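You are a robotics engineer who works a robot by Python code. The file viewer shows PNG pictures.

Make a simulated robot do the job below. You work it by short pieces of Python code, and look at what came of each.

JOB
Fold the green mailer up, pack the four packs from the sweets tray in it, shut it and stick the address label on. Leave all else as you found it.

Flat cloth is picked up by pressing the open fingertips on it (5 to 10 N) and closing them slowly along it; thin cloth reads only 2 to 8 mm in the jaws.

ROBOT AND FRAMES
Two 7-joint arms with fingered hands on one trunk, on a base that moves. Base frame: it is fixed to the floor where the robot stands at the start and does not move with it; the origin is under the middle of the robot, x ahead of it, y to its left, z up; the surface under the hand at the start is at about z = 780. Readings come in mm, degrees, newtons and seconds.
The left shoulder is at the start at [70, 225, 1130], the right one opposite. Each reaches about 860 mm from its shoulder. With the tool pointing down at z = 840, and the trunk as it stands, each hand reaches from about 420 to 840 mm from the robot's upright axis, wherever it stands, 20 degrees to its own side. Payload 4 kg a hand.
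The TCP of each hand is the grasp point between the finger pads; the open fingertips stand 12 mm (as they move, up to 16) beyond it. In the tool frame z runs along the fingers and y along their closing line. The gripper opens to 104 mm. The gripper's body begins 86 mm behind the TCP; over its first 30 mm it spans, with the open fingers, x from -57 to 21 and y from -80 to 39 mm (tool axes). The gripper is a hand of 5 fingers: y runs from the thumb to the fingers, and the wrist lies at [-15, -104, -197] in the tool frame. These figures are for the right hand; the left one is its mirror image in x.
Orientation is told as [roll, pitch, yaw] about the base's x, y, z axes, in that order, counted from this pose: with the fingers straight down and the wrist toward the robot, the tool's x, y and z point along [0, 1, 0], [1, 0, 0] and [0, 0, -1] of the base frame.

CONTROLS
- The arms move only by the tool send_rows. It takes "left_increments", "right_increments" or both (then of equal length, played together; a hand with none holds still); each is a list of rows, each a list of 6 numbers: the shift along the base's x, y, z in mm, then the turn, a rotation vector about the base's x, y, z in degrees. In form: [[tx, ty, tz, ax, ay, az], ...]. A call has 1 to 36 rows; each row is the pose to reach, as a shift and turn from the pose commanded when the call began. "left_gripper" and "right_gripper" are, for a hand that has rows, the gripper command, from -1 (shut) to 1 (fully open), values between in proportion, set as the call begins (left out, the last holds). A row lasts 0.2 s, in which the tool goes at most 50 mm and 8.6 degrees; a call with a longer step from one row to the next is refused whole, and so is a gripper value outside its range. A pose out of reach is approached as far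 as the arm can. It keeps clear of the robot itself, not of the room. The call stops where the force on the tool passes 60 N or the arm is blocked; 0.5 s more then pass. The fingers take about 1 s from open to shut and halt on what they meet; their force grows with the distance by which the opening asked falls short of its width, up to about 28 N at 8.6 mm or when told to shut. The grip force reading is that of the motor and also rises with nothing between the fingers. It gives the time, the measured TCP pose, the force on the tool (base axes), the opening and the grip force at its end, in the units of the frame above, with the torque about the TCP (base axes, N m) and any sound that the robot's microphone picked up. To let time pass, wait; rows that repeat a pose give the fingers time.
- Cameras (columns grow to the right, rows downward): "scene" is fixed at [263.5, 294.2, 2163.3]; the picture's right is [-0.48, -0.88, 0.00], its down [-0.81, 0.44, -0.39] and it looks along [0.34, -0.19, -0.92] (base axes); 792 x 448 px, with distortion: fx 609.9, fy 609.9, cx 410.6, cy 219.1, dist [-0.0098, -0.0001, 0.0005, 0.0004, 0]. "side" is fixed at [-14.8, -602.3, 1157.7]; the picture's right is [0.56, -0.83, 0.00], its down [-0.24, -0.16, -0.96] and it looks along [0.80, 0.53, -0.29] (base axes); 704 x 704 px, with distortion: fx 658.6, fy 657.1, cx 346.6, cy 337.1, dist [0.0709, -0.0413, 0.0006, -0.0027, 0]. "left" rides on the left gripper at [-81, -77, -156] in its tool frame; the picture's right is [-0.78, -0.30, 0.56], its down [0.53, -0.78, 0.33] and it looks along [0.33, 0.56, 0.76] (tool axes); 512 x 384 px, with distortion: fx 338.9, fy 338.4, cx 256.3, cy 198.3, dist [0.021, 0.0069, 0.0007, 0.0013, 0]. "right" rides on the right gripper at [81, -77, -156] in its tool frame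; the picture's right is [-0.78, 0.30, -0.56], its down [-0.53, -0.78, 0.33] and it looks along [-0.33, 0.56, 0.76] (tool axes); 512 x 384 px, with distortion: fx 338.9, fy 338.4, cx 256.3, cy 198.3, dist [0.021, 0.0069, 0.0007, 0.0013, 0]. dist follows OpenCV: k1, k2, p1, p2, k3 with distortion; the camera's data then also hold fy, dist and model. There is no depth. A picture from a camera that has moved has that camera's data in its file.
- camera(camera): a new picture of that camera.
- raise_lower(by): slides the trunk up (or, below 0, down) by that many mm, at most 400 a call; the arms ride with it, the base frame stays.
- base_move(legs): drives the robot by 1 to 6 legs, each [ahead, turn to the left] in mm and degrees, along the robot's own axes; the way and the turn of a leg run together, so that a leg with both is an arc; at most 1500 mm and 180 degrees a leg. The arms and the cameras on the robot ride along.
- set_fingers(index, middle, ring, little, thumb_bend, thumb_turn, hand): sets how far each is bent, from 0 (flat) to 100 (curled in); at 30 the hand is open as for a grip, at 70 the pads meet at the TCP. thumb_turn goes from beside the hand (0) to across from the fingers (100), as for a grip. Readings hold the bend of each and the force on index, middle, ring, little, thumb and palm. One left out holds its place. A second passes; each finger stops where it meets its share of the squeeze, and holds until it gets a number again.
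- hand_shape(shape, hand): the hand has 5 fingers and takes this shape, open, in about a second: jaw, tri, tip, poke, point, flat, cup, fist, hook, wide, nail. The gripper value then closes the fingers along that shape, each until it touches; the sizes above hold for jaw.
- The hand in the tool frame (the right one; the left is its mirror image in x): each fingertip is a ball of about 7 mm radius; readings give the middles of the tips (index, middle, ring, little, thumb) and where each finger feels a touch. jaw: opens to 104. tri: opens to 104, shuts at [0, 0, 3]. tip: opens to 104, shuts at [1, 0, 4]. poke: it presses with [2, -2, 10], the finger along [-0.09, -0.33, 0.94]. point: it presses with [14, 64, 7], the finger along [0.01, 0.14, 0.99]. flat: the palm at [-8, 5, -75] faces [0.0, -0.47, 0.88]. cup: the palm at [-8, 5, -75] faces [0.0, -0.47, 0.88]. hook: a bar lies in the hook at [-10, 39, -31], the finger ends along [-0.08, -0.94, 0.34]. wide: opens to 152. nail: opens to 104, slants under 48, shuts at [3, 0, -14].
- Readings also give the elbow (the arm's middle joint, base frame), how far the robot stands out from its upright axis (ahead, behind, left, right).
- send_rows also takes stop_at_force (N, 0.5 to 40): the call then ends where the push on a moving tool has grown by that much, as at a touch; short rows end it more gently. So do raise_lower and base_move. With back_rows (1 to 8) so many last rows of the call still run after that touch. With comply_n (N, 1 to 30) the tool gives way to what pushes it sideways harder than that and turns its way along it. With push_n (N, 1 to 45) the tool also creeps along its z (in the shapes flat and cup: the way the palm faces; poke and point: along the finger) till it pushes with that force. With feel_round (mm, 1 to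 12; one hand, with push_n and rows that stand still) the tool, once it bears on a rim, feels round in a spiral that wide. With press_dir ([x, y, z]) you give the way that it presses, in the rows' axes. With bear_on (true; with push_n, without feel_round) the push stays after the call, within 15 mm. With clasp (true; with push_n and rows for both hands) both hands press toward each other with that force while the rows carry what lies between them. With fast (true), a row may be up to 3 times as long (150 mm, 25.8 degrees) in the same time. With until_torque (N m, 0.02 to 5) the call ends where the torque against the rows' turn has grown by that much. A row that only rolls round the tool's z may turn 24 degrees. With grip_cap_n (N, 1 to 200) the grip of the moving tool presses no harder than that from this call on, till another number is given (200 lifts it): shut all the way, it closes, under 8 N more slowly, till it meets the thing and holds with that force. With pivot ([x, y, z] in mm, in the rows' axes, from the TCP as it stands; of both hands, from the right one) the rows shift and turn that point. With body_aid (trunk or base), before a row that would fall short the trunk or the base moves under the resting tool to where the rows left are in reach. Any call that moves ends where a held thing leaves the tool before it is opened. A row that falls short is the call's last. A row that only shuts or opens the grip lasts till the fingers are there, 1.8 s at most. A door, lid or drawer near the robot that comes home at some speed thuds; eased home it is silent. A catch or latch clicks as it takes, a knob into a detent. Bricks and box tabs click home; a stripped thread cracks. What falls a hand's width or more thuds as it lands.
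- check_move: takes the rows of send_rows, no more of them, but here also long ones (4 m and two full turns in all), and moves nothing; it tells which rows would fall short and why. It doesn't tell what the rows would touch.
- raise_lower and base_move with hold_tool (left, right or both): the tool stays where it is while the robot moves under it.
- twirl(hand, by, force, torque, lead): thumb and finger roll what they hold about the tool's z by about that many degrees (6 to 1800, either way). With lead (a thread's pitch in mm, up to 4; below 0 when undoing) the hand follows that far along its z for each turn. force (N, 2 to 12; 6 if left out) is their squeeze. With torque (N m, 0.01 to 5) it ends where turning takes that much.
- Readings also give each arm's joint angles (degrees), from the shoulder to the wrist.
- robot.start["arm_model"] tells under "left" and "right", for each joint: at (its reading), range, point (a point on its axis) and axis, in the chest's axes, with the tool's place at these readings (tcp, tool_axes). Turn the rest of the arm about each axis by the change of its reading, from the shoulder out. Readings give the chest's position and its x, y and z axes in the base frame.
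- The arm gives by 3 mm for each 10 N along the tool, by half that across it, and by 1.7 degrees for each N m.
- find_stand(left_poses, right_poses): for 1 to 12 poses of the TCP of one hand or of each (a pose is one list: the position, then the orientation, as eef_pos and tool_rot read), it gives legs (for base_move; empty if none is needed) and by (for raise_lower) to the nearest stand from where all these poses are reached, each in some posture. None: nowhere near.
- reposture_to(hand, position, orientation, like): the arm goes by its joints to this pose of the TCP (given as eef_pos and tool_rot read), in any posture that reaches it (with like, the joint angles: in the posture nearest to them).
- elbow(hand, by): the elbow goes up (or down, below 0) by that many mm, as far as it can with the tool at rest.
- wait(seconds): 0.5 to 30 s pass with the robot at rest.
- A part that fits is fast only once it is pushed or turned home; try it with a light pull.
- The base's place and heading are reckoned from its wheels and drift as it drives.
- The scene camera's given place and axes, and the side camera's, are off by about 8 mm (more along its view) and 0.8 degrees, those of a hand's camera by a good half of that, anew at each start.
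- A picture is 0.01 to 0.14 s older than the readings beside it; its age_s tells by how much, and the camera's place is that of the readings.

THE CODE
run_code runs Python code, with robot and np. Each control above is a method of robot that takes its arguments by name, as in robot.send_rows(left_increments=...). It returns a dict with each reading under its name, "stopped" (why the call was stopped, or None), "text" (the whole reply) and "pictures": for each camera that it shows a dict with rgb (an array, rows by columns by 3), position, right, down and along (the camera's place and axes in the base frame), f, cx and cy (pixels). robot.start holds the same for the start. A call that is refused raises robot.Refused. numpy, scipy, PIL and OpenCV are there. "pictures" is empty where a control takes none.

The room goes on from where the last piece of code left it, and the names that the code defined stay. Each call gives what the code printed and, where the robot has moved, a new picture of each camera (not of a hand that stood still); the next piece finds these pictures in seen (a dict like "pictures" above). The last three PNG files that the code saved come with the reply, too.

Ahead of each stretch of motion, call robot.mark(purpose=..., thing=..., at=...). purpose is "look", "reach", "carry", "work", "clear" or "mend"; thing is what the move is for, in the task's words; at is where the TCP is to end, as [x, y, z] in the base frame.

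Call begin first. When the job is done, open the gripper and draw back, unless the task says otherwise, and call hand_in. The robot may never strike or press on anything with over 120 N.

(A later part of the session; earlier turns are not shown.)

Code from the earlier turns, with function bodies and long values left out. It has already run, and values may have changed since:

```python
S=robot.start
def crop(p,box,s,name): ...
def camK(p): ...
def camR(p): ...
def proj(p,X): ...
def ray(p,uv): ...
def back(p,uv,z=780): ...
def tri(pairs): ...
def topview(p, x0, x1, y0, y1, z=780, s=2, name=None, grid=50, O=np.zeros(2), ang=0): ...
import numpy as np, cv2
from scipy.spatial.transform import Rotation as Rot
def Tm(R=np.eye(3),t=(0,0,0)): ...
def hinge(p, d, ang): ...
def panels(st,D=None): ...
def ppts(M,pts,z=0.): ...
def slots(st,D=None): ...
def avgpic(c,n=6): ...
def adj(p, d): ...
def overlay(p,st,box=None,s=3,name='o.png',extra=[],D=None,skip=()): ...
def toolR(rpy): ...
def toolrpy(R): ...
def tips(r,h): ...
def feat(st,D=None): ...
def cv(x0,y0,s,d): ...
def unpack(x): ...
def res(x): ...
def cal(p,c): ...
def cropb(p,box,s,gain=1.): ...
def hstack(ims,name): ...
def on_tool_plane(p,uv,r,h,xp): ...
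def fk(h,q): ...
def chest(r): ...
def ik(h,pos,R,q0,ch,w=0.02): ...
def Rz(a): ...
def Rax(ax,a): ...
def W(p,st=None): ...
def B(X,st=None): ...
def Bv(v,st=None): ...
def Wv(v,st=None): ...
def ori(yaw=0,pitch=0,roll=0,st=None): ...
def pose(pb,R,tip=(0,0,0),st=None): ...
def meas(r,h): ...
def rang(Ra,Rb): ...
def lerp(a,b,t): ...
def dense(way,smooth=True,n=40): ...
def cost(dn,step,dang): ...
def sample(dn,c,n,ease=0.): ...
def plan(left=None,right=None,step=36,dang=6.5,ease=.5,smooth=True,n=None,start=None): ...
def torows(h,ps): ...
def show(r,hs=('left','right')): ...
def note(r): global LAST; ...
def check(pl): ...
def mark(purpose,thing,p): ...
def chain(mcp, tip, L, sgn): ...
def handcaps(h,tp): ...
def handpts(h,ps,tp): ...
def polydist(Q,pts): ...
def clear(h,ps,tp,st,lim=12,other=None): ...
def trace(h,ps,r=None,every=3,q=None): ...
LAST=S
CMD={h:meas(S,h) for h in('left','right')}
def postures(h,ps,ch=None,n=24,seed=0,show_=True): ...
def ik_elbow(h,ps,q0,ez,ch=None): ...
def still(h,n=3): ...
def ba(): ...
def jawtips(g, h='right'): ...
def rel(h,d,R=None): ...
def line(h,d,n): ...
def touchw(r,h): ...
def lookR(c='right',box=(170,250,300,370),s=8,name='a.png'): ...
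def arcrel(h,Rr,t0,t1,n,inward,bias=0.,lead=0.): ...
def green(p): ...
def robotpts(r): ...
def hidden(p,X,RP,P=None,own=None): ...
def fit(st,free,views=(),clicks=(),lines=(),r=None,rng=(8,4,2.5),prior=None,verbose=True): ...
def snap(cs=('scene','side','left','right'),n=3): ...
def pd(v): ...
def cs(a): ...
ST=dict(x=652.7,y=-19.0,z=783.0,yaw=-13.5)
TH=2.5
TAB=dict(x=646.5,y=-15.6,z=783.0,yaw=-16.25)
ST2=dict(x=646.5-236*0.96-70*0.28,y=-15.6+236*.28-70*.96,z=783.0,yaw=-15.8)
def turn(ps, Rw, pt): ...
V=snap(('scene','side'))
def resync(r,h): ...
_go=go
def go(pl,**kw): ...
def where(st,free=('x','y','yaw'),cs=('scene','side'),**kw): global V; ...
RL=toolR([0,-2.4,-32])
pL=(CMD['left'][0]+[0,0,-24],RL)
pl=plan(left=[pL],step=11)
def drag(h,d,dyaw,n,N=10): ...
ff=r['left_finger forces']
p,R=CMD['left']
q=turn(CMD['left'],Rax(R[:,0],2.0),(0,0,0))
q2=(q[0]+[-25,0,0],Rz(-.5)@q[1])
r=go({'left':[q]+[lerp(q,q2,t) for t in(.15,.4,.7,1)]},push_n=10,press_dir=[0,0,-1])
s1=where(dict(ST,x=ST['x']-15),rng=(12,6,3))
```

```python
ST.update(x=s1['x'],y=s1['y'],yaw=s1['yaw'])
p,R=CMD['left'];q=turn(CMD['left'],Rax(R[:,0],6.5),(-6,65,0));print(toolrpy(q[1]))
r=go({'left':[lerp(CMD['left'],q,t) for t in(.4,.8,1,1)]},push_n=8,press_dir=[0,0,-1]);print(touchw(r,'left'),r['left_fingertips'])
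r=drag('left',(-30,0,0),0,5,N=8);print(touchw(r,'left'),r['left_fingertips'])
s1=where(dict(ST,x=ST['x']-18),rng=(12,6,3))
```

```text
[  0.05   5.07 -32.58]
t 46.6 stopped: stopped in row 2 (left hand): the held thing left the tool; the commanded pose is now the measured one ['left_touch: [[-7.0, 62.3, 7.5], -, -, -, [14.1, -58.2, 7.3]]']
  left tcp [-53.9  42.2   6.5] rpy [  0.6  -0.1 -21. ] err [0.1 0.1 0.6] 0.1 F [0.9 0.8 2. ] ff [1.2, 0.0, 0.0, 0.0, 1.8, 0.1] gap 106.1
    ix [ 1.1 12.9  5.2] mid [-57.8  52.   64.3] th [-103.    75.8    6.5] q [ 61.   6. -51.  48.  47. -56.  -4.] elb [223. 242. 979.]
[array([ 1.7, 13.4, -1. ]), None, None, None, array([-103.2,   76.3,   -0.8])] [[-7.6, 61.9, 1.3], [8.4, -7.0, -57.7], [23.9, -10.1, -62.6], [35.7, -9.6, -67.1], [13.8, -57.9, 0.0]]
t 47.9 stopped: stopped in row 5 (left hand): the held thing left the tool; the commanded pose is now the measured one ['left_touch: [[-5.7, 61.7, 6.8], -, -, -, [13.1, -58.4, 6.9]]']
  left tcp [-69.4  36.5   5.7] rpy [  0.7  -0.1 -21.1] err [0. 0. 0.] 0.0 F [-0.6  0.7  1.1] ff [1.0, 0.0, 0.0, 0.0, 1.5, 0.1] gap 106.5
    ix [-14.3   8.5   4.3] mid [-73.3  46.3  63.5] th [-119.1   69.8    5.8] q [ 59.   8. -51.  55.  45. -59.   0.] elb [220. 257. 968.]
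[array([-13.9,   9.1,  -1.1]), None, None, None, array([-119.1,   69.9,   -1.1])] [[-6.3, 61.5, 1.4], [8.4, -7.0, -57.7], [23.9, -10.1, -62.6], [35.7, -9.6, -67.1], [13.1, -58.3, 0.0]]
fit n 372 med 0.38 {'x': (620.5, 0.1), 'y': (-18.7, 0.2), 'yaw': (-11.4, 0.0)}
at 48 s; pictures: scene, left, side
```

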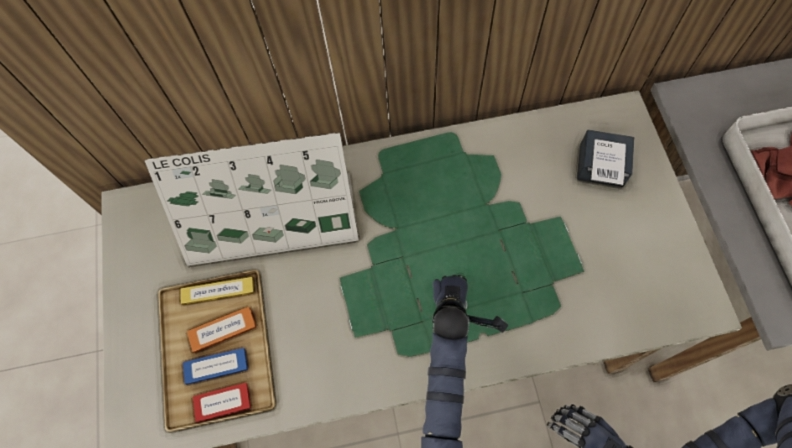

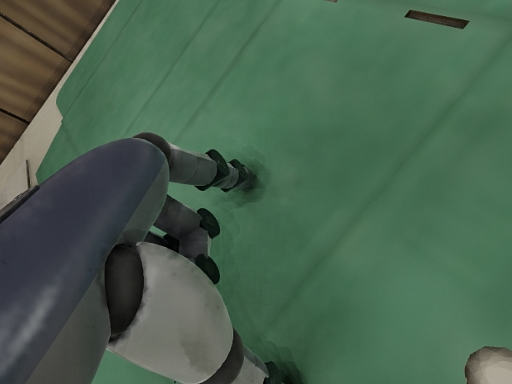

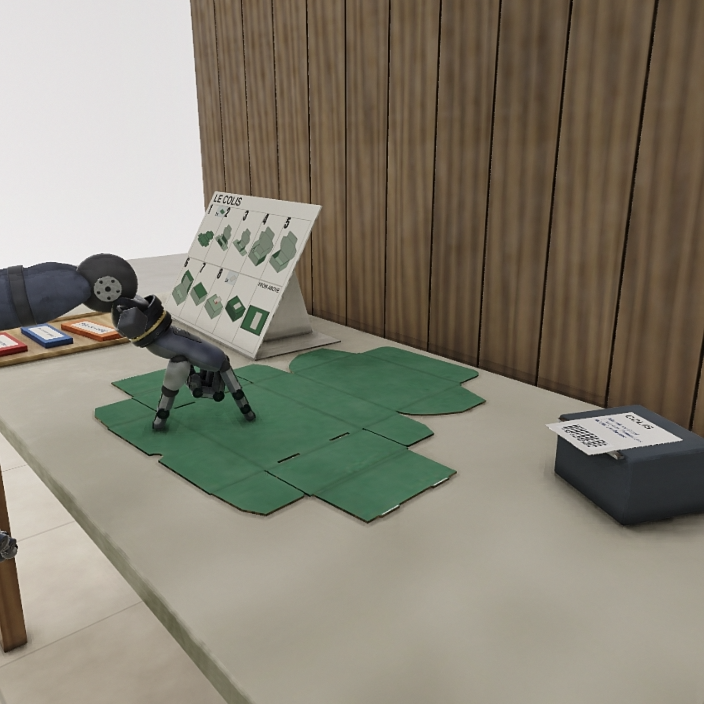

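```python
ST.update(x=s1['x'],y=s1['y'],yaw=s1['yaw']);print(ST)
for h in('left','right'): resync(LAST,h)
MIDF=np.array([10,106,-19.]);MIDR=np.array([-11,59,4.4])
RLh=ori(0,-10);RRh=ori(5,9)
pL=pose((92,243,50),RLh,MIDF);pR=pose((94,-245,22),RRh,MIDR)
wL=[(CMD['left'][0]+[5,10,30],CMD['left'][1]),pL]
wR=[(CMD['right'][0]+[30,-25,75],lerp(CMD['right'],pR,.2)[1]),(np.array([430,-200,860.]),lerp(CMD['right'],pR,.65)[1]),pR]
pl=plan(left=wL,right=wR,step=40,dang=7.5);print(len(pl['left']))
qL=trace('left',pl['left'],every=5);qR=trace('right',pl['right']);print(robot.check_move(left_increments=torows('left',pl['left']),right_increments=torows('right',pl['right']))['text'][:300])
for a,b in zip(pl['left'],pl['right']):
    print(B(b[0],TAB).round(),clear('right',b,S['right_fingertips'],ST,other=('left',a,LAST['left_fingertips'])),clear('left',a,LAST['left_fingertips'],ST))
trace('left',[pose((90,243,4),RLh,MIDF)],q=qL);trace('right',[pose((92,-245,5),RRh,MIDR)],q=qR);
```

```text
{'x': 620.4558687499892, 'y': -18.749273130661305, 'z': 783.0, 'yaw': -11.367507407602217}
15
left 0 [ 60.   9. -51.  56.  45. -60.   1.] 0.0 0.0 elb [220. 259. 972.] wr [486. 100. 995.]
left 5 [ 59.  13. -49.  59.  41. -58.   7.] 0.0 0.0 elb [216. 287. 974.] wr [ 489.  143. 1007.]
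left 10 [ 60.  16. -45.  50.  41. -49.   6.] 0.0 0.0 elb [214. 305. 978.] wr [511. 214. 986.]
left 14 [ 62.  16. -44.  39.  44. -43.   1.] 0.0 0.0 elb [220. 303. 988.] wr [526. 253. 972.]
right 0 [ 26.  47. -96. 129. -69. -62.  99.] 0.0 0.0 elb [  33. -454.  913.] wr [  37. -151.  847.]
right 3 [ 38.  51. -87. 143. -31. -70.  85.] 0.0 0.0 elb [  68. -470.  954.] wr [  83. -160.  952.]
right 6 [ 54.  60. -79. 133.   8. -60.  80.] 0.0 0.0 elb [  81. -501. 1025.] wr [ 195. -213. 1001.]
right 9 [ 67.  54. -77. 106.  41. -58.  60.] 0.0 0.0 elb [ 128. -479. 1051.] wr [ 338. -251. 1037.]
right 12 [ 73.  37. -77.  69.  57. -60.  40.] 0.0 0.0 elb [ 197. -407. 1053.] wr [ 473. -265. 1037.]
right 14 [ 76.  23. -76.  41.  63. -60.  27.] 0.0 0.0 elb [ 233. -337. 1057.] wr [ 535. -267. 1030.]
every row is in reach
left fingertips at the last pose, as now bent (base frame): [[716.0, 194.0, 806.0], [643.0, 225.0, 852.0], [642.0, 240.0, 856.0], [643.0, 252.0, 860.0], [604.0, 236.0, 786.0]]
right fingertips at the last pose, as now bent (base frame): [[630.0, -256.0, 813.0], [628.0, -273.0, 
[-402. -137.   16.] ['th-table:-35'] ['ix-base:7', 'th-front:8', 'ix-table:9']
[-394. -140.   42.] ['th-table:-7'] []
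[-379. -147.   67.] [] []
[-352. -159.   73.] [] []
[-316. -177.   75.] [] []
[-279. -194.   76.] [] []
[-240. -211.   76.] [] []
[-199. -227.   77.] [] []
[-158. -237.   77.] [] []
[-117. -243.   74.] [] ['th-eFL:11', 'th-sL:11']
[ -78. -247.   68.] [] ['th-eFL:9', 'th-sL:7', 'th-tL:7', 'th-iL:9', 'th-table:10']
[ -44. -249.   59.] [] ['th-sL:10', 'th-tL:6', 'th-iL:4', 'th-table:6']
[ -13. -249.   50.] [] ['th-iL:1', 'th-table:3']
[  12. -247.   42.] [] ['th-iL:-2', 'th-table:0']
[  32. -245.   36.] [] ['th-iL:-5', 'th-table:-2']
left 0 [ 60.  13. -43.  31.  46. -36.  -5.] 0.0 0.0 elb [220. 286. 980.] wr [524. 254. 926.]
right 0 [ 75.  23. -76.  40.  63. -59.  27.] 0.0 0.0 elb [ 232. -336. 1050.] wr [ 533. -267. 1013.]
at 48 s; pictures: scene, side
```

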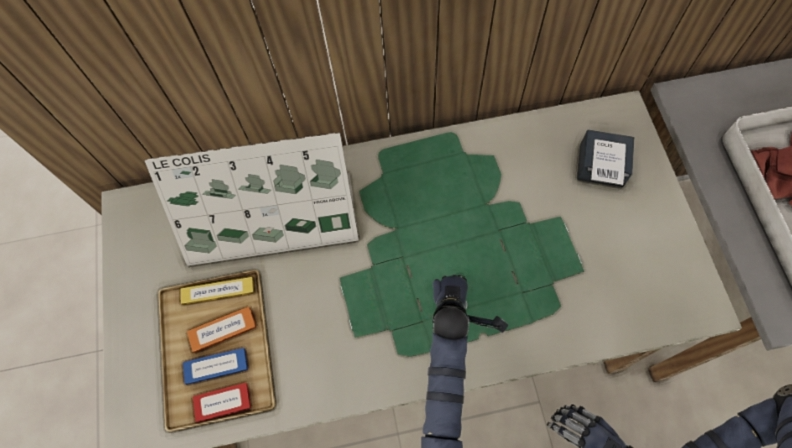

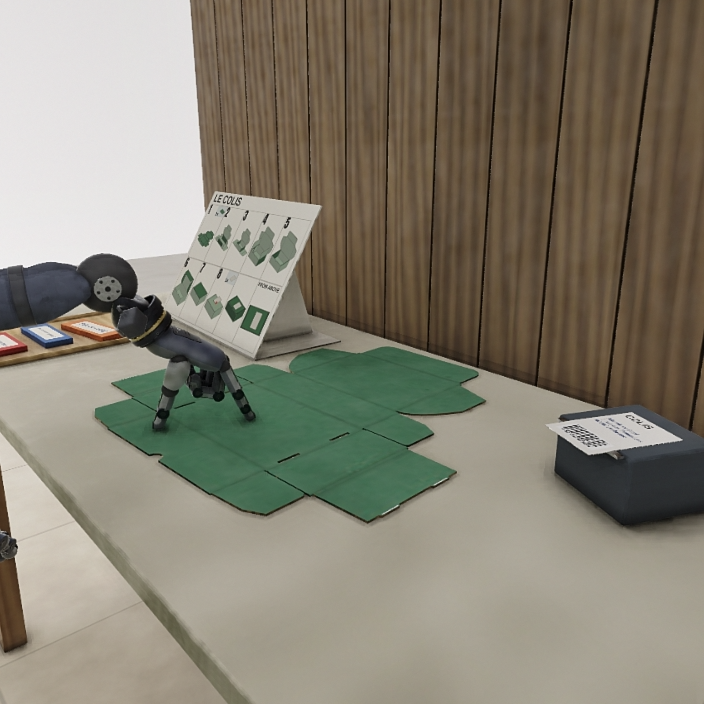

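```python
pL=pose((88,240,78),RLh,MIDF)
mark('reach','green mailer',pR[0])
wL=[(CMD['left'][0]+[5,10,35],CMD['left'][1]),pL]
r=go(plan(left=wL,right=wR,step=40,dang=7.5),right_gripper=1)
if r['stopped']:
    r=go(plan(left=wL,right=wR,step=40,dang=7.5),right_gripper=1)
r=note(robot.hand_shape(shape='flat',hand='left'));print(r['left_fingertips'],r['left_bend']);print(B(tips(r,'left')));print(B(tips(r,'right')))
```

```text
t 48.7 stopped: stopped in row 2 (left hand): the held thing left the tool; the commanded pose is now the measured one ['left_touch: [-, -, -, -, [12.5, -56.9, 8.0]]']
  left tcp [-63.4  38.6   6.8] rpy [  0.5  -0.1 -21.6] err [0. 0. 0.] 0.0 F [-0.7  0.1  0.7] ff [0.2, 0.0, 0.1, 0.0, 1.0, 0.0] gap 107.5
    ix [-6.3  8.4  5.9] mid [-67.1  48.6  64.6] th [-112.    70.7    5.4] q [ 59.   8. -51.  55.  45. -59.   0.] elb [220. 260. 968.]
  right tcp [-390.3  -92.3   -1.2] rpy [  0.2 -52.   40.7] err [0. 0. 0.] 0.0 F [-0.2  0.1  0. ] ff [0.0, 0.0, 0.1, 0.0, 0.1, 0.0] gap 95.4
    ix [-366.   -64.4   38.9] mid [-354.8  -76.    38.5] th [-414.1 -113.2  -47.1] q [ 24.  46. -96. 125. -76. -61. 104.] elb [  26. -452.  906.]
t 52.4 stopped: None []
  left tcp [-12.4 231.2  40.9] rpy [ 0.2 -9.9  0.1] err [0.7 1.2 0. ] 0.2 F [-0.9 -0.2 -0.9] ff [0.0, 0.0, 0.0, 0.0, 0.0, 0.1] gap 106.9
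    ix [ 49.3 224.7  51. ] mid [-29.2 239.4  96.6] th [-68.3 243.1  29.8] q [ 62.  18. -42.  46.  41. -48.   4.] elb [218. 312. 990.]
  right tcp [  34.4 -239.2   35.3] rpy [-0.   8.7  5.2] err [-1.3 -0.1 -0.3] 0.3 F [-0.1 -0.4 -0.5] ff [0.0, 0.0, 0.0, 0.0, 0.0, 0.1] gap 103.8
    ix [  91.6 -228.4   24. ] mid [  92.4 -245.6   22.3] th [ -24.8 -244.8   42.4] q [ 76.  24. -75.  43.  62. -61.  28.] elb [ 234. -341. 1053.]
[[-11.2, 95.5, -23.4], [12.0, 102.1, -16.2], [33.5, 90.1, -16.5], [55.2, 66.5, -27.1], [-48.3, 50.3, -43.9]] [0.0, 3.0, 7.0, 17.0, 33.0, 18.0]
[[ 76.79 219.36  78.97]
 [ 84.47 242.6   73.08]
 [ 72.56 264.08  71.41]
 [ 47.46 285.72  77.91]
 [ 28.82 182.14  91.35]]
[[  91.36 -227.81   23.09]
 [  92.15 -245.01   21.42]
 [  96.28 -261.5    24.69]
 [  96.94 -276.17   43.53]
 [ -25.   -244.26   41.47]]
at 53 s; pictures: scene, right, left, side
```

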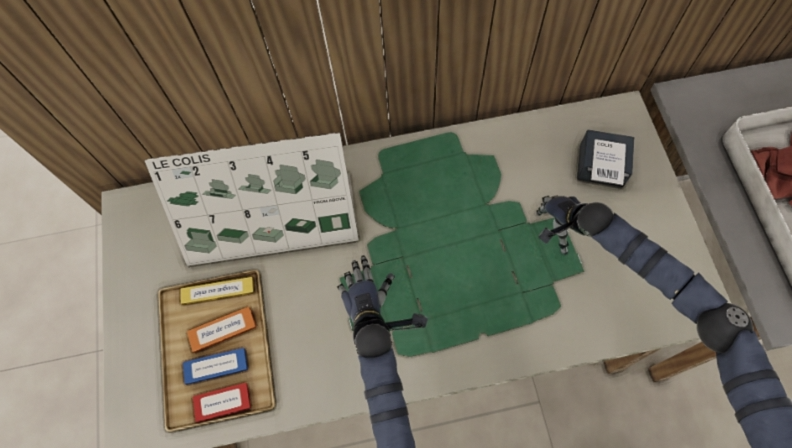

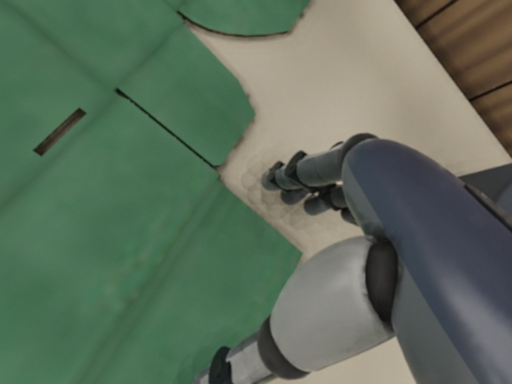

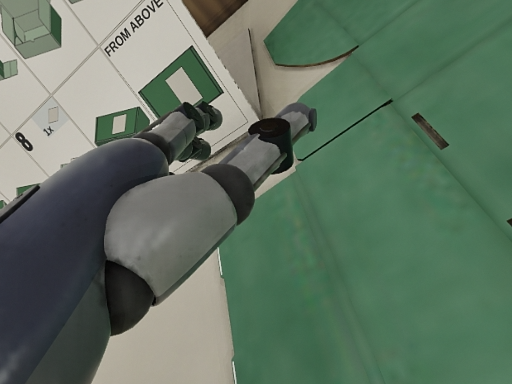

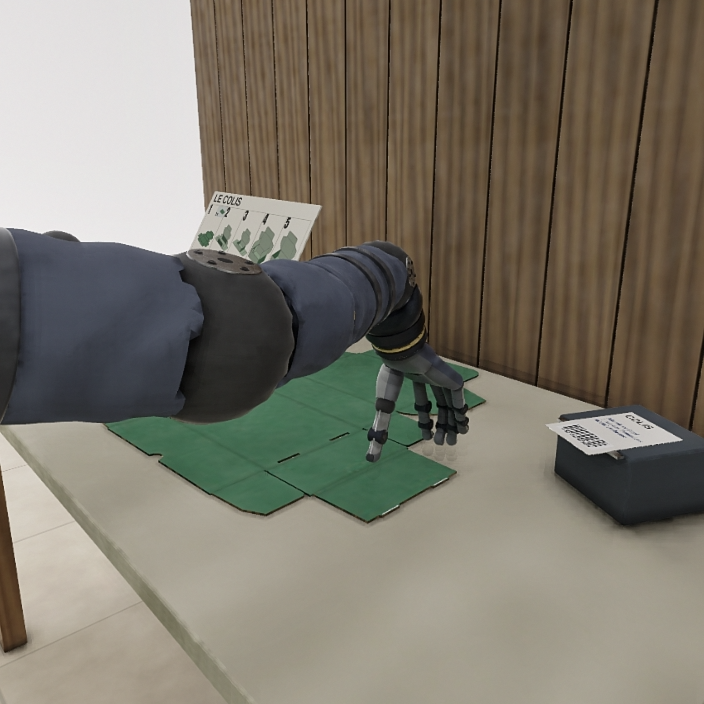

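```python
FL=np.array(LAST['left_fingertips']);FR=np.array(LAST['right_fingertips'])
s1=where(ST,cs=('scene','left','right'))
RLh=ori(-8,-9)
pL=pose((90,252,9),RLh,FL[2]);pR=pose((91,-245,11),RRh,FR[1])
pl=plan(left=[pL],right=[pR],step=16);trace('left',pl['left'],every=9);print(B(pL[0]+FL@pL[1].T))
r=go(pl)
r=go({h:[CMD[h]]*4 for h in CMD},push_n=2.5,press_dir=[0,0,-1]);print(touchw(r,'left'),touchw(r,'right'))
```

```text
fit n 234 med 0.31 {'x': (619.7, 0.2), 'y': (-19.6, 0.2), 'yaw': (-11.3, 0.0)}
left 0 [ 62.  17. -42.  43.  43. -46.   1.] 0.0 0.0 elb [219. 310. 988.] wr [525. 253. 991.]
left 4 [ 70.   6. -34.   9.  60. -35. -36.] 0.4 0.1 elb [ 246.  248. 1027.] wr [543. 266. 940.]
[[ 87.99 207.14  16.66]
 [ 98.79 229.05  10.58]
 [ 90.   252.     9.  ]
 [ 68.3  276.96  15.78]
 [ 35.44 177.06  29.84]]
t 56.1 stopped: None []
  left tcp [ -0.  231.1 -21.2] rpy [ 0.2 -9.1 -7.7] err [0.2 0.2 0.2] 0.4 F [ 0.  -0.1  0.2] ff [0.1, 0.0, 0.0, 0.0, 0.0, 0.0] gap 0.0
    ix [ 90.  206.7  18.1] mid [101.8 228.3  15.4] th [ 43.4 184.5  33.6] q [ 72.   7. -78.   6. 105. -32. -37.] elb [ 245.  244. 1033.]
  right tcp [  32.1 -237.3   24. ] rpy [-0.1  8.7  5.2] err [-0.9  1.2 -0.3] 0.4 F [ 0.5  0.8 -0.2] ff [0.0, 0.0, 0.0, 0.0, 0.0, 0.1] gap 103.8
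    ix [  89.4 -226.5   12.7] mid [  90.1 -243.7   11. ] th [ -27.  -242.9   31.1] q [ 74.  24. -75.  42.  61. -59.  28.] elb [ 233. -339. 1048.]
t 56.9 stopped: None ['left hand out of reach, approached as far as the arm can: row 2 (row 2: the arm is stretched; short by 0.0 mm and 0.0 degrees)']
  left tcp [ -1.9 229.9 -23.5] rpy [ 0.2 -9.1 -8.4] err [0. 0. 0.] 0.0 F [-0.4 -0.4 -0.3] ff [0.1, 0.1, 0.0, 0.1, 0.0, 0.0] gap 0.0
    ix [ 87.8 204.4  15.8] mid [ 99.9 225.8  13.1] th [ 40.9 182.7  31.3] q [ 72.   6. -77.   5. 106. -32. -39.] elb [ 248.  240. 1029.]
  right tcp [  32.7 -238.3   20.7] rpy [-0.1  8.7  5.1] err [0. 0. 0.] 0.0 F [ 0.3 -0.   0.3] ff [0.1, 0.0, 0.0, 0.0, 0.0, 0.0] gap 103.8
    ix [  90.  -227.6    9.4] mid [  90.7 -244.8    7.7] th [ -26.4 -243.8   27.8] q [ 74.  24. -75.  42.  61. -59.  28.] elb [ 229. -338. 1047.]
None None
at 57 s; pictures: scene, right, left, side
```

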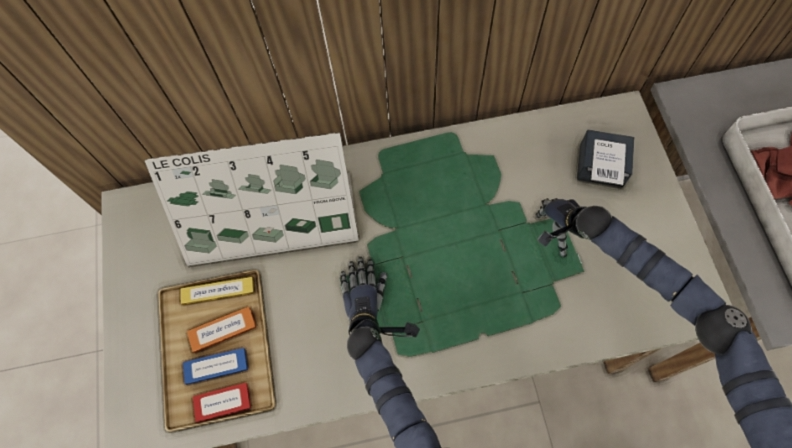

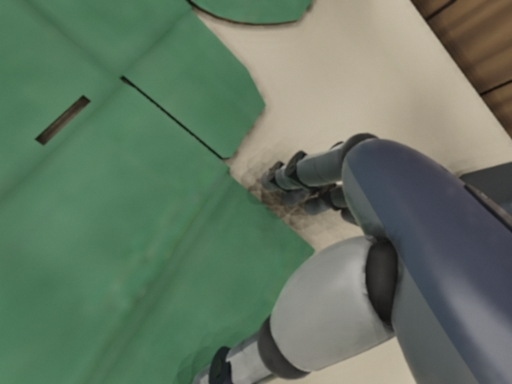

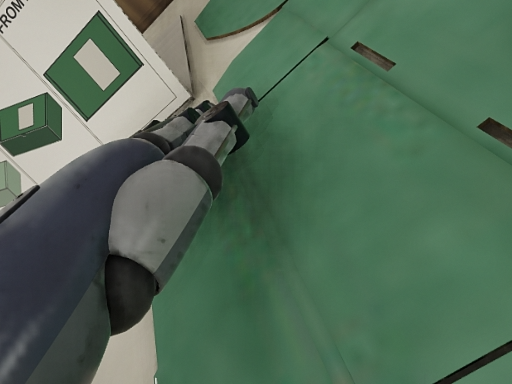

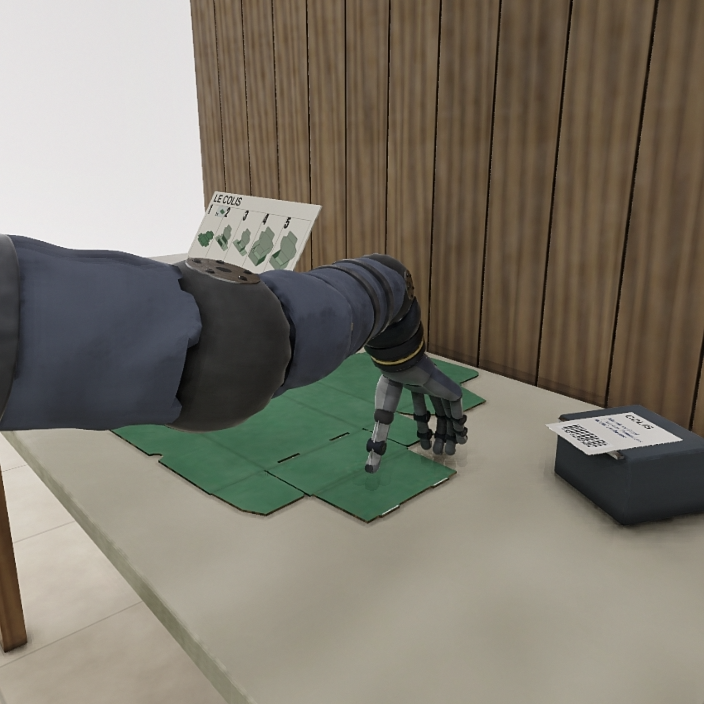

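```python
print(B(tips(LAST,'left')),LAST['left_fingertips'])
r=go(plan(left=[rel('left',(-7,2,-5)),rel('left',(-10,3,-11.5))],right=[rel('right',(-2,0,-3.5))],n=4));print(touchw(r,'left'),touchw(r,'right'));print(B(tips(r,'left')))
```

```text
[[ 87.78 204.37  15.77]
 [ 99.89 225.84  13.12]
 [ 95.49 249.02  16.01]
 [ 73.82 274.13  24.21]
 [ 40.89 182.74  31.34]] [[-12.0, 97.5, -24.2], [11.0, 105.8, -20.1], [33.3, 98.6, -24.1], [55.0, 75.1, -36.1], [-40.2, 57.3, -46.5]]
t 58.2 stopped: None ['left_touch: [[-12.5, 94.7, -18.0], -, -, -, -]']
  left tcp [-10.4 233.3 -32.5] rpy [ 0.2 -9.3 -8.1] err [1.5 0.4 2.5] 0.4 F [ 1.8 -0.3  1.5] ff [1.6, 0.3, 0.0, 0.0, 0.1, 0.0] gap 0.0
    ix [ 78.7 208.4   6.4] mid [ 93.2 229.8   4.1] th [ 32.4 186.4  22.5] q [ 70.  14. -80.  20.  98. -29. -26.] elb [ 235.  286. 1022.]
  right tcp [  30.3 -238.6   18.8] rpy [-0.1  8.7  5.2] err [-0.5 -0.3  1.6] 0.1 F [-0.5 -0.   0.5] ff [0.0, 0.0, 0.0, 0.1, 0.0, 0.0] gap 103.8
    ix [  87.5 -227.8    7.5] mid [  88.3 -245.     5.8] th [ -28.9 -244.2   25.9] q [ 74.  24. -75.  43.  61. -59.  28.] elb [ 229. -341. 1046.]
[array([ 77.4, 208. ,   0.5]), None, None, None, None] None
[[ 78.67 208.43   6.39]
 [ 93.16 229.81   4.07]
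 [ 86.71 252.94   7.33]
 [ 64.89 277.94  15.45]
 [ 32.41 186.37  22.51]]
at 58 s; pictures: scene, left, side
```

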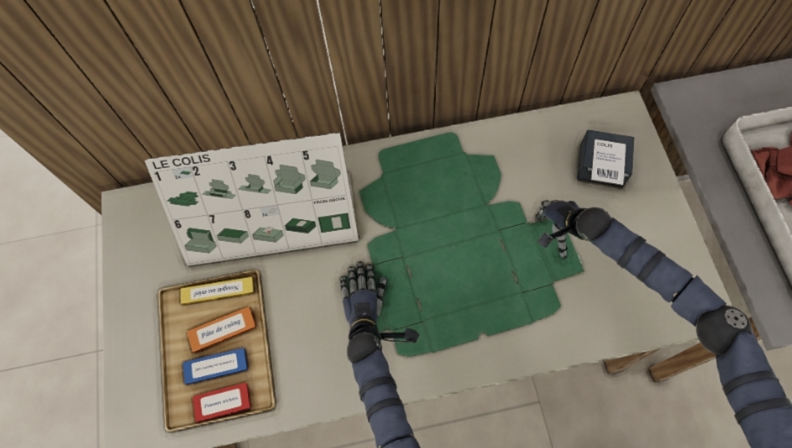

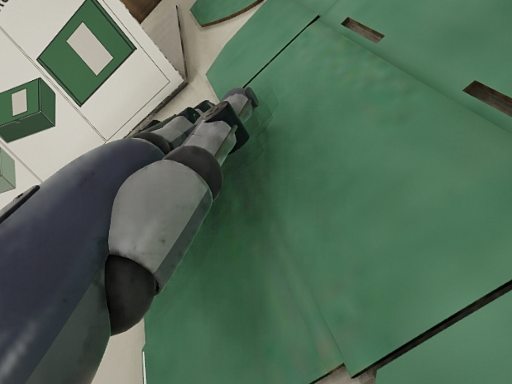

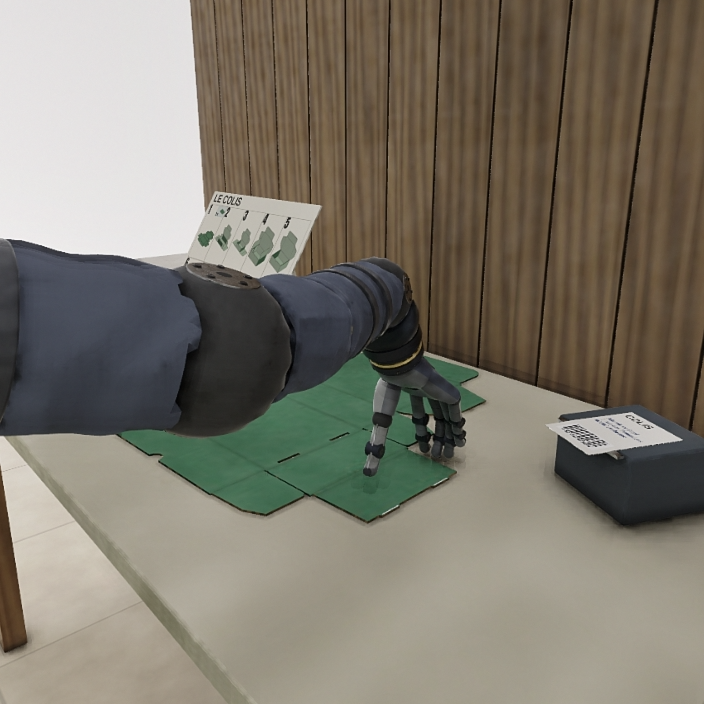

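```python
FL=np.array(LAST['left_fingertips'])
q=turn(CMD['left'],Rax(CMD['left'][1][:,1],-8),FL[1]);q=(q[0]+Wv([-5,0,0]),q[1]);qr=rel('right',(-3,0,-2))
mark('carry','green mailer',CMD['left'][0]+[-215,0,0])
L_=[lerp(CMD['left'],q,t) for t in(.5,1)]+[(q[0]+[-d,0,0],q[1]) for d in(4,10,18,28,38,46)]
R_=[lerp(CMD['right'],qr,t) for t in(.5,1)]+[(qr[0]+[-d,0,0],qr[1]) for d in(3,9,18,30,42,52)]
r=go({'left':L_,'right':R_},push_n=3,press_dir=[0,0,-1]);print(touchw(r,'left'),touchw(r,'right'))
s1=where(dict(ST,x=ST['x']-42),cs=('scene','left','right'),rng=(14,6,3))
print(B(tips(r,'left'),s1)[:3],B(tips(r,'right'),s1)[:3])
```

```text
t 59.1 stopped: None ['left_touch: [[-10.7, 94.3, -19.0], [10.9, 106.0, -14.8], [32.8, 94.4, -20.7], -, -]', 'left hand out of reach, approached as far as the arm can: row 2 (row 2: the arm is stretched; short by 2.0 mm and 2.0 degrees)', 'right_touch: [-, [-6.9, 62.7, 11.1], -, -, -]']
  left tcp [-15.8 231.  -32.8] rpy [-5.6 -9.3 -8.1] err [0.  0.  0.8] 0.4 F [ 0.5 -0.2  2.7] ff [0.4, 1.3, 0.3, 0.0, 0.0, 0.0] gap 0.0
    ix [ 73.5 208.6   7.2] mid [ 87.7 229.1   4.4] th [ 27.1 189.   26. ] q [ 70.  10. -70.   9. 106. -35. -42.] elb [ 242.  259. 1023.]
  right tcp [  28.1 -237.7   17.2] rpy [-0.2  8.2  5.1] err [ 0.1 -0.   1.1] 0.4 F [ 0.2 -0.2  3.8] ff [0.0, 3.5, 0.1, 0.0, 0.0, 0.0] gap 103.8
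    ix [  85.5 -227.     6.4] mid [  87.9 -243.6    6.3] th [ -31.1 -243.2   23.8] q [ 73.  25. -75.  45.  60. -59.  30.] elb [ 226. -346. 1046.]
[array([ 71.9, 209.6,   2.1]), array([ 87.3, 228.7,  -2.2]), array([ 78.6, 252.5,  -0.4]), None, None] [None, array([  89. , -239.2,   -2.7]), None, None, None]
fit n 52 med 0.51 {'x': (566.3, 42.1), 'y': (-8.8, 8.6), 'yaw': (-11.4, 0.1)}
[[128.3  209.62   7.17]
 [142.52 230.19   4.44]
 [135.56 253.97   4.39]] [[ 140.73 -225.91    6.39]
 [ 143.13 -242.56    6.32]
 [ 145.62 -259.6     8.06]]
at 59 s; pictures: scene, left, side
```

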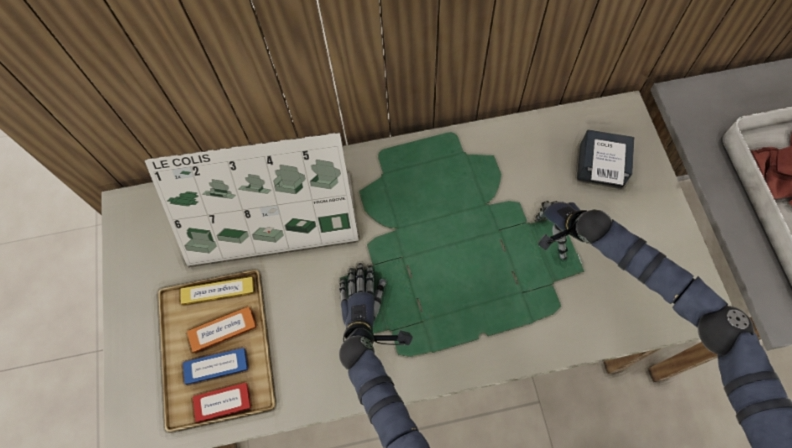

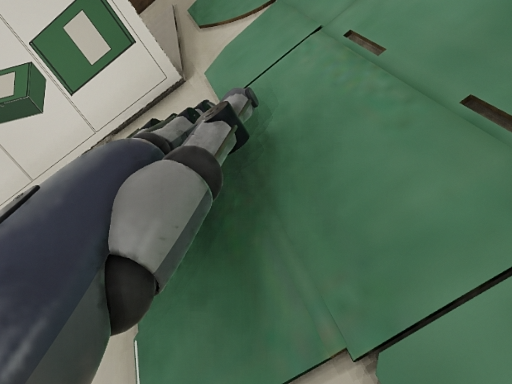

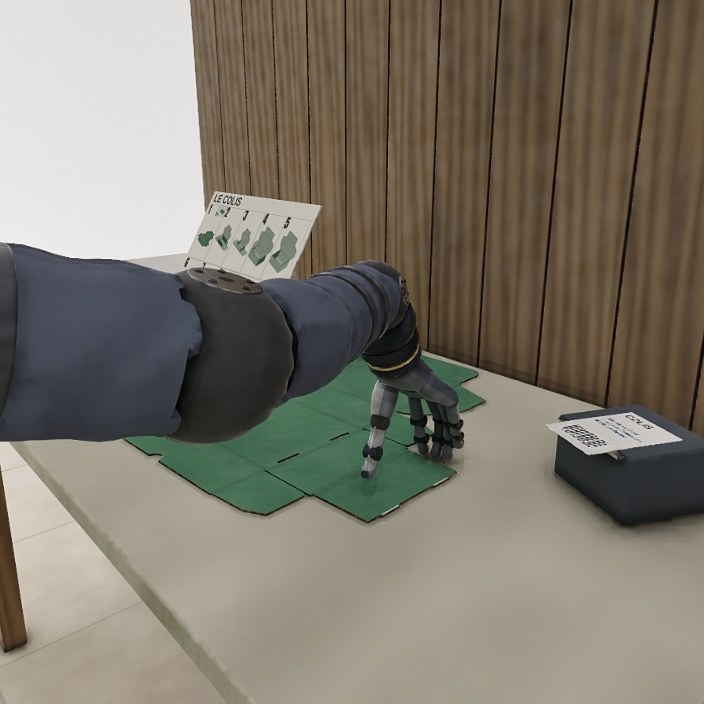

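```python
q=CMD['left'];qr=CMD['right']
L_=[(q[0]+[-d,0,0],q[1]) for d in(5,11,19,28,38,46)]
R_=[(qr[0]+[-d,0,0],qr[1]) for d in(5,12,21,32,44,54)]
r=go({'left':L_,'right':R_},push_n=3,press_dir=[0,0,-1]);print(touchw(r,'left'),touchw(r,'right'))
def where2(st,span=50,**kw):
    global V
    V=snap(('scene','side'),n=2);p=V['scene'];g=green(p)>17;best=None
    gx,gy=np.meshgrid(np.arange(-150,400,12.),np.arange(-300,301,12.));G_=np.c_[gx.ravel(),gy.ravel(),np.zeros(gx.size)]
    P=panels(dict(st,x=0,y=0,z=0,yaw=0));pts=[]
    for k,(M,pp,fl) in P.items():
        a=np.array(pp);lo,hi=a.min(0),a.max(0);q=np.array([(x,y,-TH/2) for x in np.arange(lo[0]+2,hi[0],9) for y in np.arange(lo[1]+2,hi[1],9)]);q=q[polydist(q,pp)<1e-6];pts.append(q@M[:3,:3].T+M[:3,3])
    pts=np.vstack(pts)
    for dx in np.arange(-span,span+1,6):
        for dy in np.arange(-span/2,span/2+1,6):
            for da in (-6,-4,-2,0,2,4,6):
                s=dict(st,x=st['x']+dx,y=st['y']+dy,yaw=st['yaw']+da);uv=proj(p,W(pts,s)).round().astype(int);uv[:,0]=uv[:,0].clip(0,791);uv[:,1]=uv[:,1].clip(0,447)
                sc=g[uv[:,1],uv[:,0]].sum()
                if best is None or sc>best[0]: best=(sc,s)
    return fit(best[1],kw.pop('free',['x','y','yaw']),[V[c] for c in V],**kw)
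s1=where2(dict(ST,x=ST['x']-30))
print(B(tips(r,'left'),s1)[:3],B(tips(r,'right'),s1)[:3])
```

```text
t 59.8 stopped: None ['left_touch: [[-11.1, 95.5, -16.6], [11.3, 105.6, -14.4], [32.1, 92.7, -20.7], -, -]', 'left hand out of reach, approached as far as the arm can: row 1 (row 1: joint 4 at its end (1 is at the shoulder); short by 3.0 mm and 0.0 degrees)', 'right_touch: [[5.3, 57.8, 9.6], [-9.3, 62.6, 10.7], -, -, -]']
  left tcp [-16.2 231.  -32.8] rpy [-5.5 -9.3 -8. ] err [0.  0.1 0.7] 0.4 F [0.5 0.3 2.3] ff [0.2, 1.8, 0.5, 0.0, 0.1, 0.0] gap 0.0
    ix [ 73.1 208.7   7.2] mid [ 86.2 229.4   1.8] th [ 26.8 189.   25.9] q [ 70.  11. -72.  12. 105. -34. -39.] elb [ 241.  271. 1019.]
  right tcp [  23.8 -238.5   17.2] rpy [-0.2  8.1  5.1] err [0.2 0.1 1. ] 0.4 F [1.2 0.7 3.2] ff [0.2, 3.4, 0.0, 0.0, 0.0, 0.0] gap 104.2
    ix [  81.2 -227.8    6.5] mid [  83.7 -244.4    4.7] th [ -35.4 -244.1   23.6] q [ 73.  26. -76.  48.  59. -59.  31.] elb [ 225. -351. 1042.]
[array([ 73. , 208.9,  -0. ]), array([ 86.6, 229.2,  -2.7]), array([ 76.3, 252.2,  -0.5]), None, None] [array([  79. , -228.4,   -0.5]), array([  84.9, -242.5,   -2.2]), None, None, None]
fit n 228 med 0.34 {'x': (620.1, 0.2), 'y': (-18.8, 0.2), 'yaw': (-11.3, 0.1)}
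[[ 73.61 208.75   7.15]
 [ 86.74 229.45   1.84]
 [ 80.78 252.13   4.76]] [[  81.33 -227.8     6.49]
 [  83.85 -244.35    4.68]
 [  86.16 -261.5     8.17]]
at 60 s; pictures: scene, right, side
```

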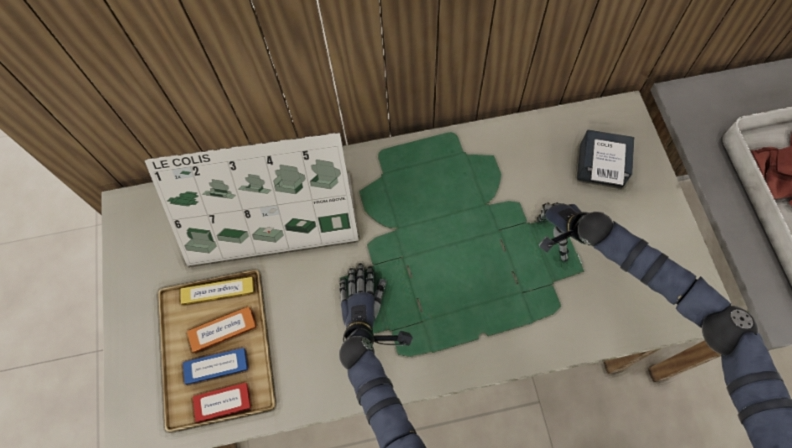

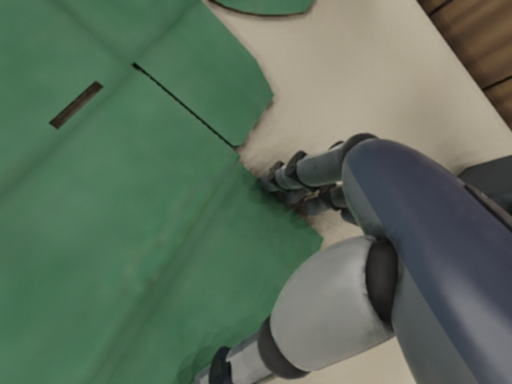

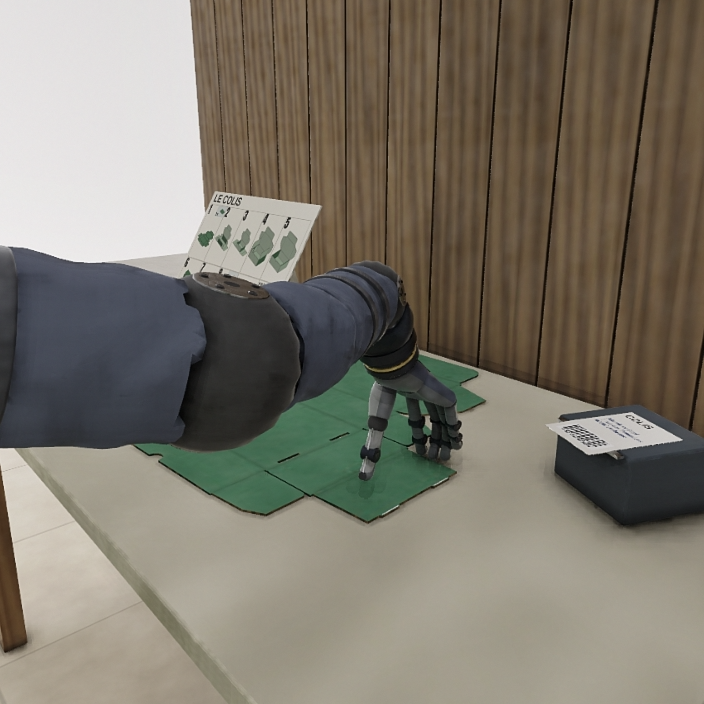

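```python
q=CMD['left'];qr=CMD['right']
L_=[(q[0]+[-d,0,0],q[1]) for d in(5,11,19,28,38,46)]
R_=[(qr[0]+[-d,0,0],qr[1]) for d in(2,7,16,27,39,49)]
r=go({'left':L_,'right':R_});print(touchw(r,'left'),touchw(r,'right'))
s1=where2(dict(ST,x=ST['x']-30))
print(B(tips(r,'left'),s1)[:3],B(tips(r,'right'),s1)[:3])
```

```text
t 61.5 stopped: None ['left_touch: [-, [11.5, 104.1, -12.7], [32.4, 93.1, -19.5], -, -]', 'right_touch: [[5.7, 57.6, 8.9], [-8.6, 60.0, 10.9], -, -, -]']
  left tcp [-63.2 221.3 -32.2] rpy [-5.4 -9.4 -8. ] err [-1.9 -0.5  1.3] 0.5 F [0.7 0.5 2.7] ff [0.0, 1.1, 2.5, 0.0, 0.0, 0.0] gap 0.0
    ix [ 24.9 199.1   8.8] mid [ 38.7 218.8   2.6] th [-20.3 179.3  26.6] q [ 68.  31. -86.  51.  86. -27.  -2.] elb [ 202.  380. 1020.]
  right tcp [ -24.9 -247.5   15.9] rpy [-0.1  8.2  5.1] err [-0.4  0.8 -0.3] 0.3 F [1.1 0.6 4.3] ff [0.5, 3.2, 0.1, 0.0, 0.0, 0.0] gap 103.6
    ix [  32.5 -236.8    5.1] mid [  33.2 -253.4    3.8] th [ -84.1 -253.1   22.5] q [ 70.  36. -76.  68.  55. -63.  42.] elb [ 194. -404. 1036.]
[None, array([ 38.4, 219.8,  -3.8]), array([ 29.8, 242.6,  -0.8]), None, None] [array([  30.2, -236.9,   -1.1]), array([  33.5, -251. ,   -3.4]), None, None, None]
fit n 208 med 0.32 {'x': (572.3, 0.2), 'y': (-17.0, 0.3), 'yaw': (-11.6, 0.1)}
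[[ 71.72 207.12   8.85]
 [ 85.4  226.89   2.58]
 [ 79.68 250.08   3.27]] [[  80.85 -228.72    5.1 ]
 [  81.59 -245.33    3.83]
 [  85.82 -262.41    6.71]]
at 61 s; pictures: scene, right, left, side
```

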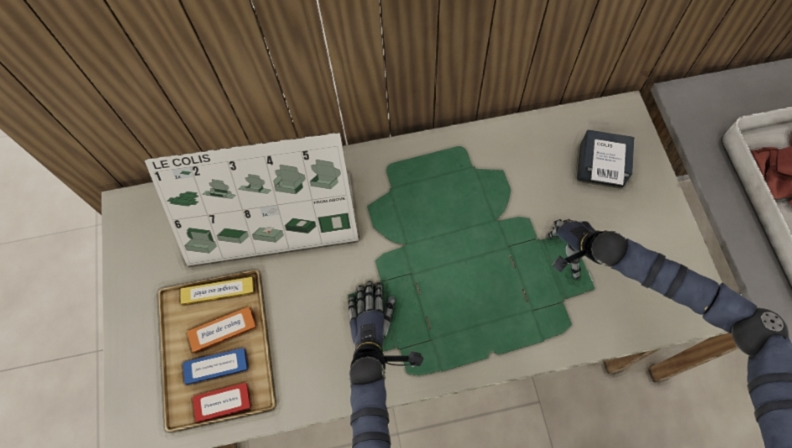

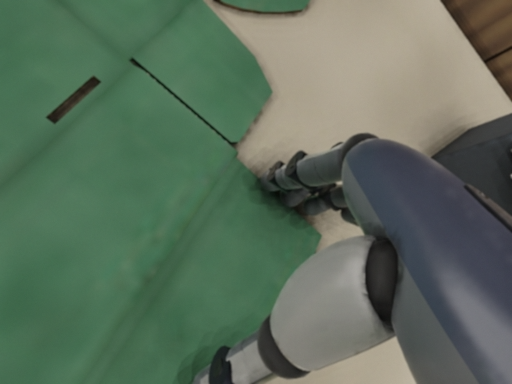

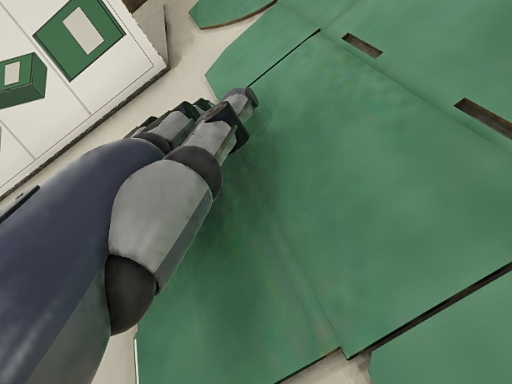

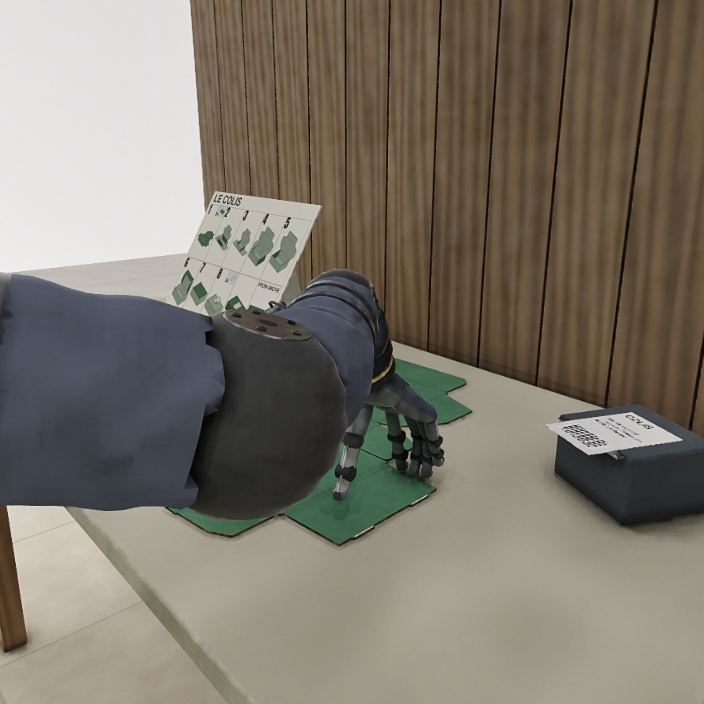

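```python
ST.update(x=s1['x'],y=s1['y'],yaw=s1['yaw'])
def carry(ps,a,b): return (W(B(ps[0],a),b),Rz(b['yaw']-a['yaw'])@ps[1])
pl=plan(left=[carry(CMD['left'],ST,ST2)],right=[carry(CMD['right'],ST,ST2)],step=17,ease=.7)
mark('carry','green mailer',pl['left'][-1][0])
r=go(pl);print(touchw(r,'left'),touchw(r,'right'))
s1=where2(ST2,span=24)
print(B(tips(r,'left'),s1)[:3],B(tips(r,'right'),s1)[:3],B([s1['x'],s1['y'],783],TAB))
```

```text
t 64.8 stopped: None ['left_touch: [-, [12.3, 105.0, -14.1], [32.6, 93.1, -20.8], -, -]', 'right_touch: [[6.5, 54.0, 9.7], [-8.2, 62.0, 11.8], -, -, -]']
  left tcp [-169.2  194.7  -33.3] rpy [ -5.8  -9.1 -11.9] err [-3.  -1.1  0.2] 0.4 F [ 1.2 -0.1  2.6] ff [0.0, 1.8, 0.9, 0.0, 0.0, 0.0] gap 0.0
    ix [-82.6 166.6   7.3] mid [-66.9 186.9   2.5] th [-129.   150.1   25.5] q [ 61.  55. -87.  96.  48. -28.  38.] elb [ 111.  484. 1028.]
  right tcp [-163.4 -274.7   17.2] rpy [-0.1  8.1  1.1] err [-1.1  1.1  1. ] 0.4 F [2.2 1.3 5. ] ff [1.9, 4.0, 0.0, 0.1, 0.0, 0.0] gap 100.8
    ix [-112.  -267.9    5.8] mid [-105.9 -284.6    5.2] th [-222.9 -276.1   23.6] q [ 60.  60. -76. 117.  43. -75.  72.] elb [  91. -497. 1042.]
[None, array([-67. , 187.1,  -4.1]), array([-74.9, 210.1,  -1.4]), None, None] [array([-111.5, -267.2,   -0. ]), array([-103.5, -281.8,   -3.2]), None, None, None]
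fit n 154 med 0.21 {'x': (399.7, 0.2), 'y': (-12.4, 0.3), 'yaw': (-15.8, 0.1)}
[[ 72.77 202.69   7.34]
 [ 86.87 224.05   2.47]
 [ 81.42 246.65   2.66]] [[  75.37 -232.86    5.82]
 [  82.67 -249.06    5.23]
 [  86.9  -266.13    8.12]] [-237.85  -66.      0.  ]
at 65 s; pictures: scene, right, left, side
```

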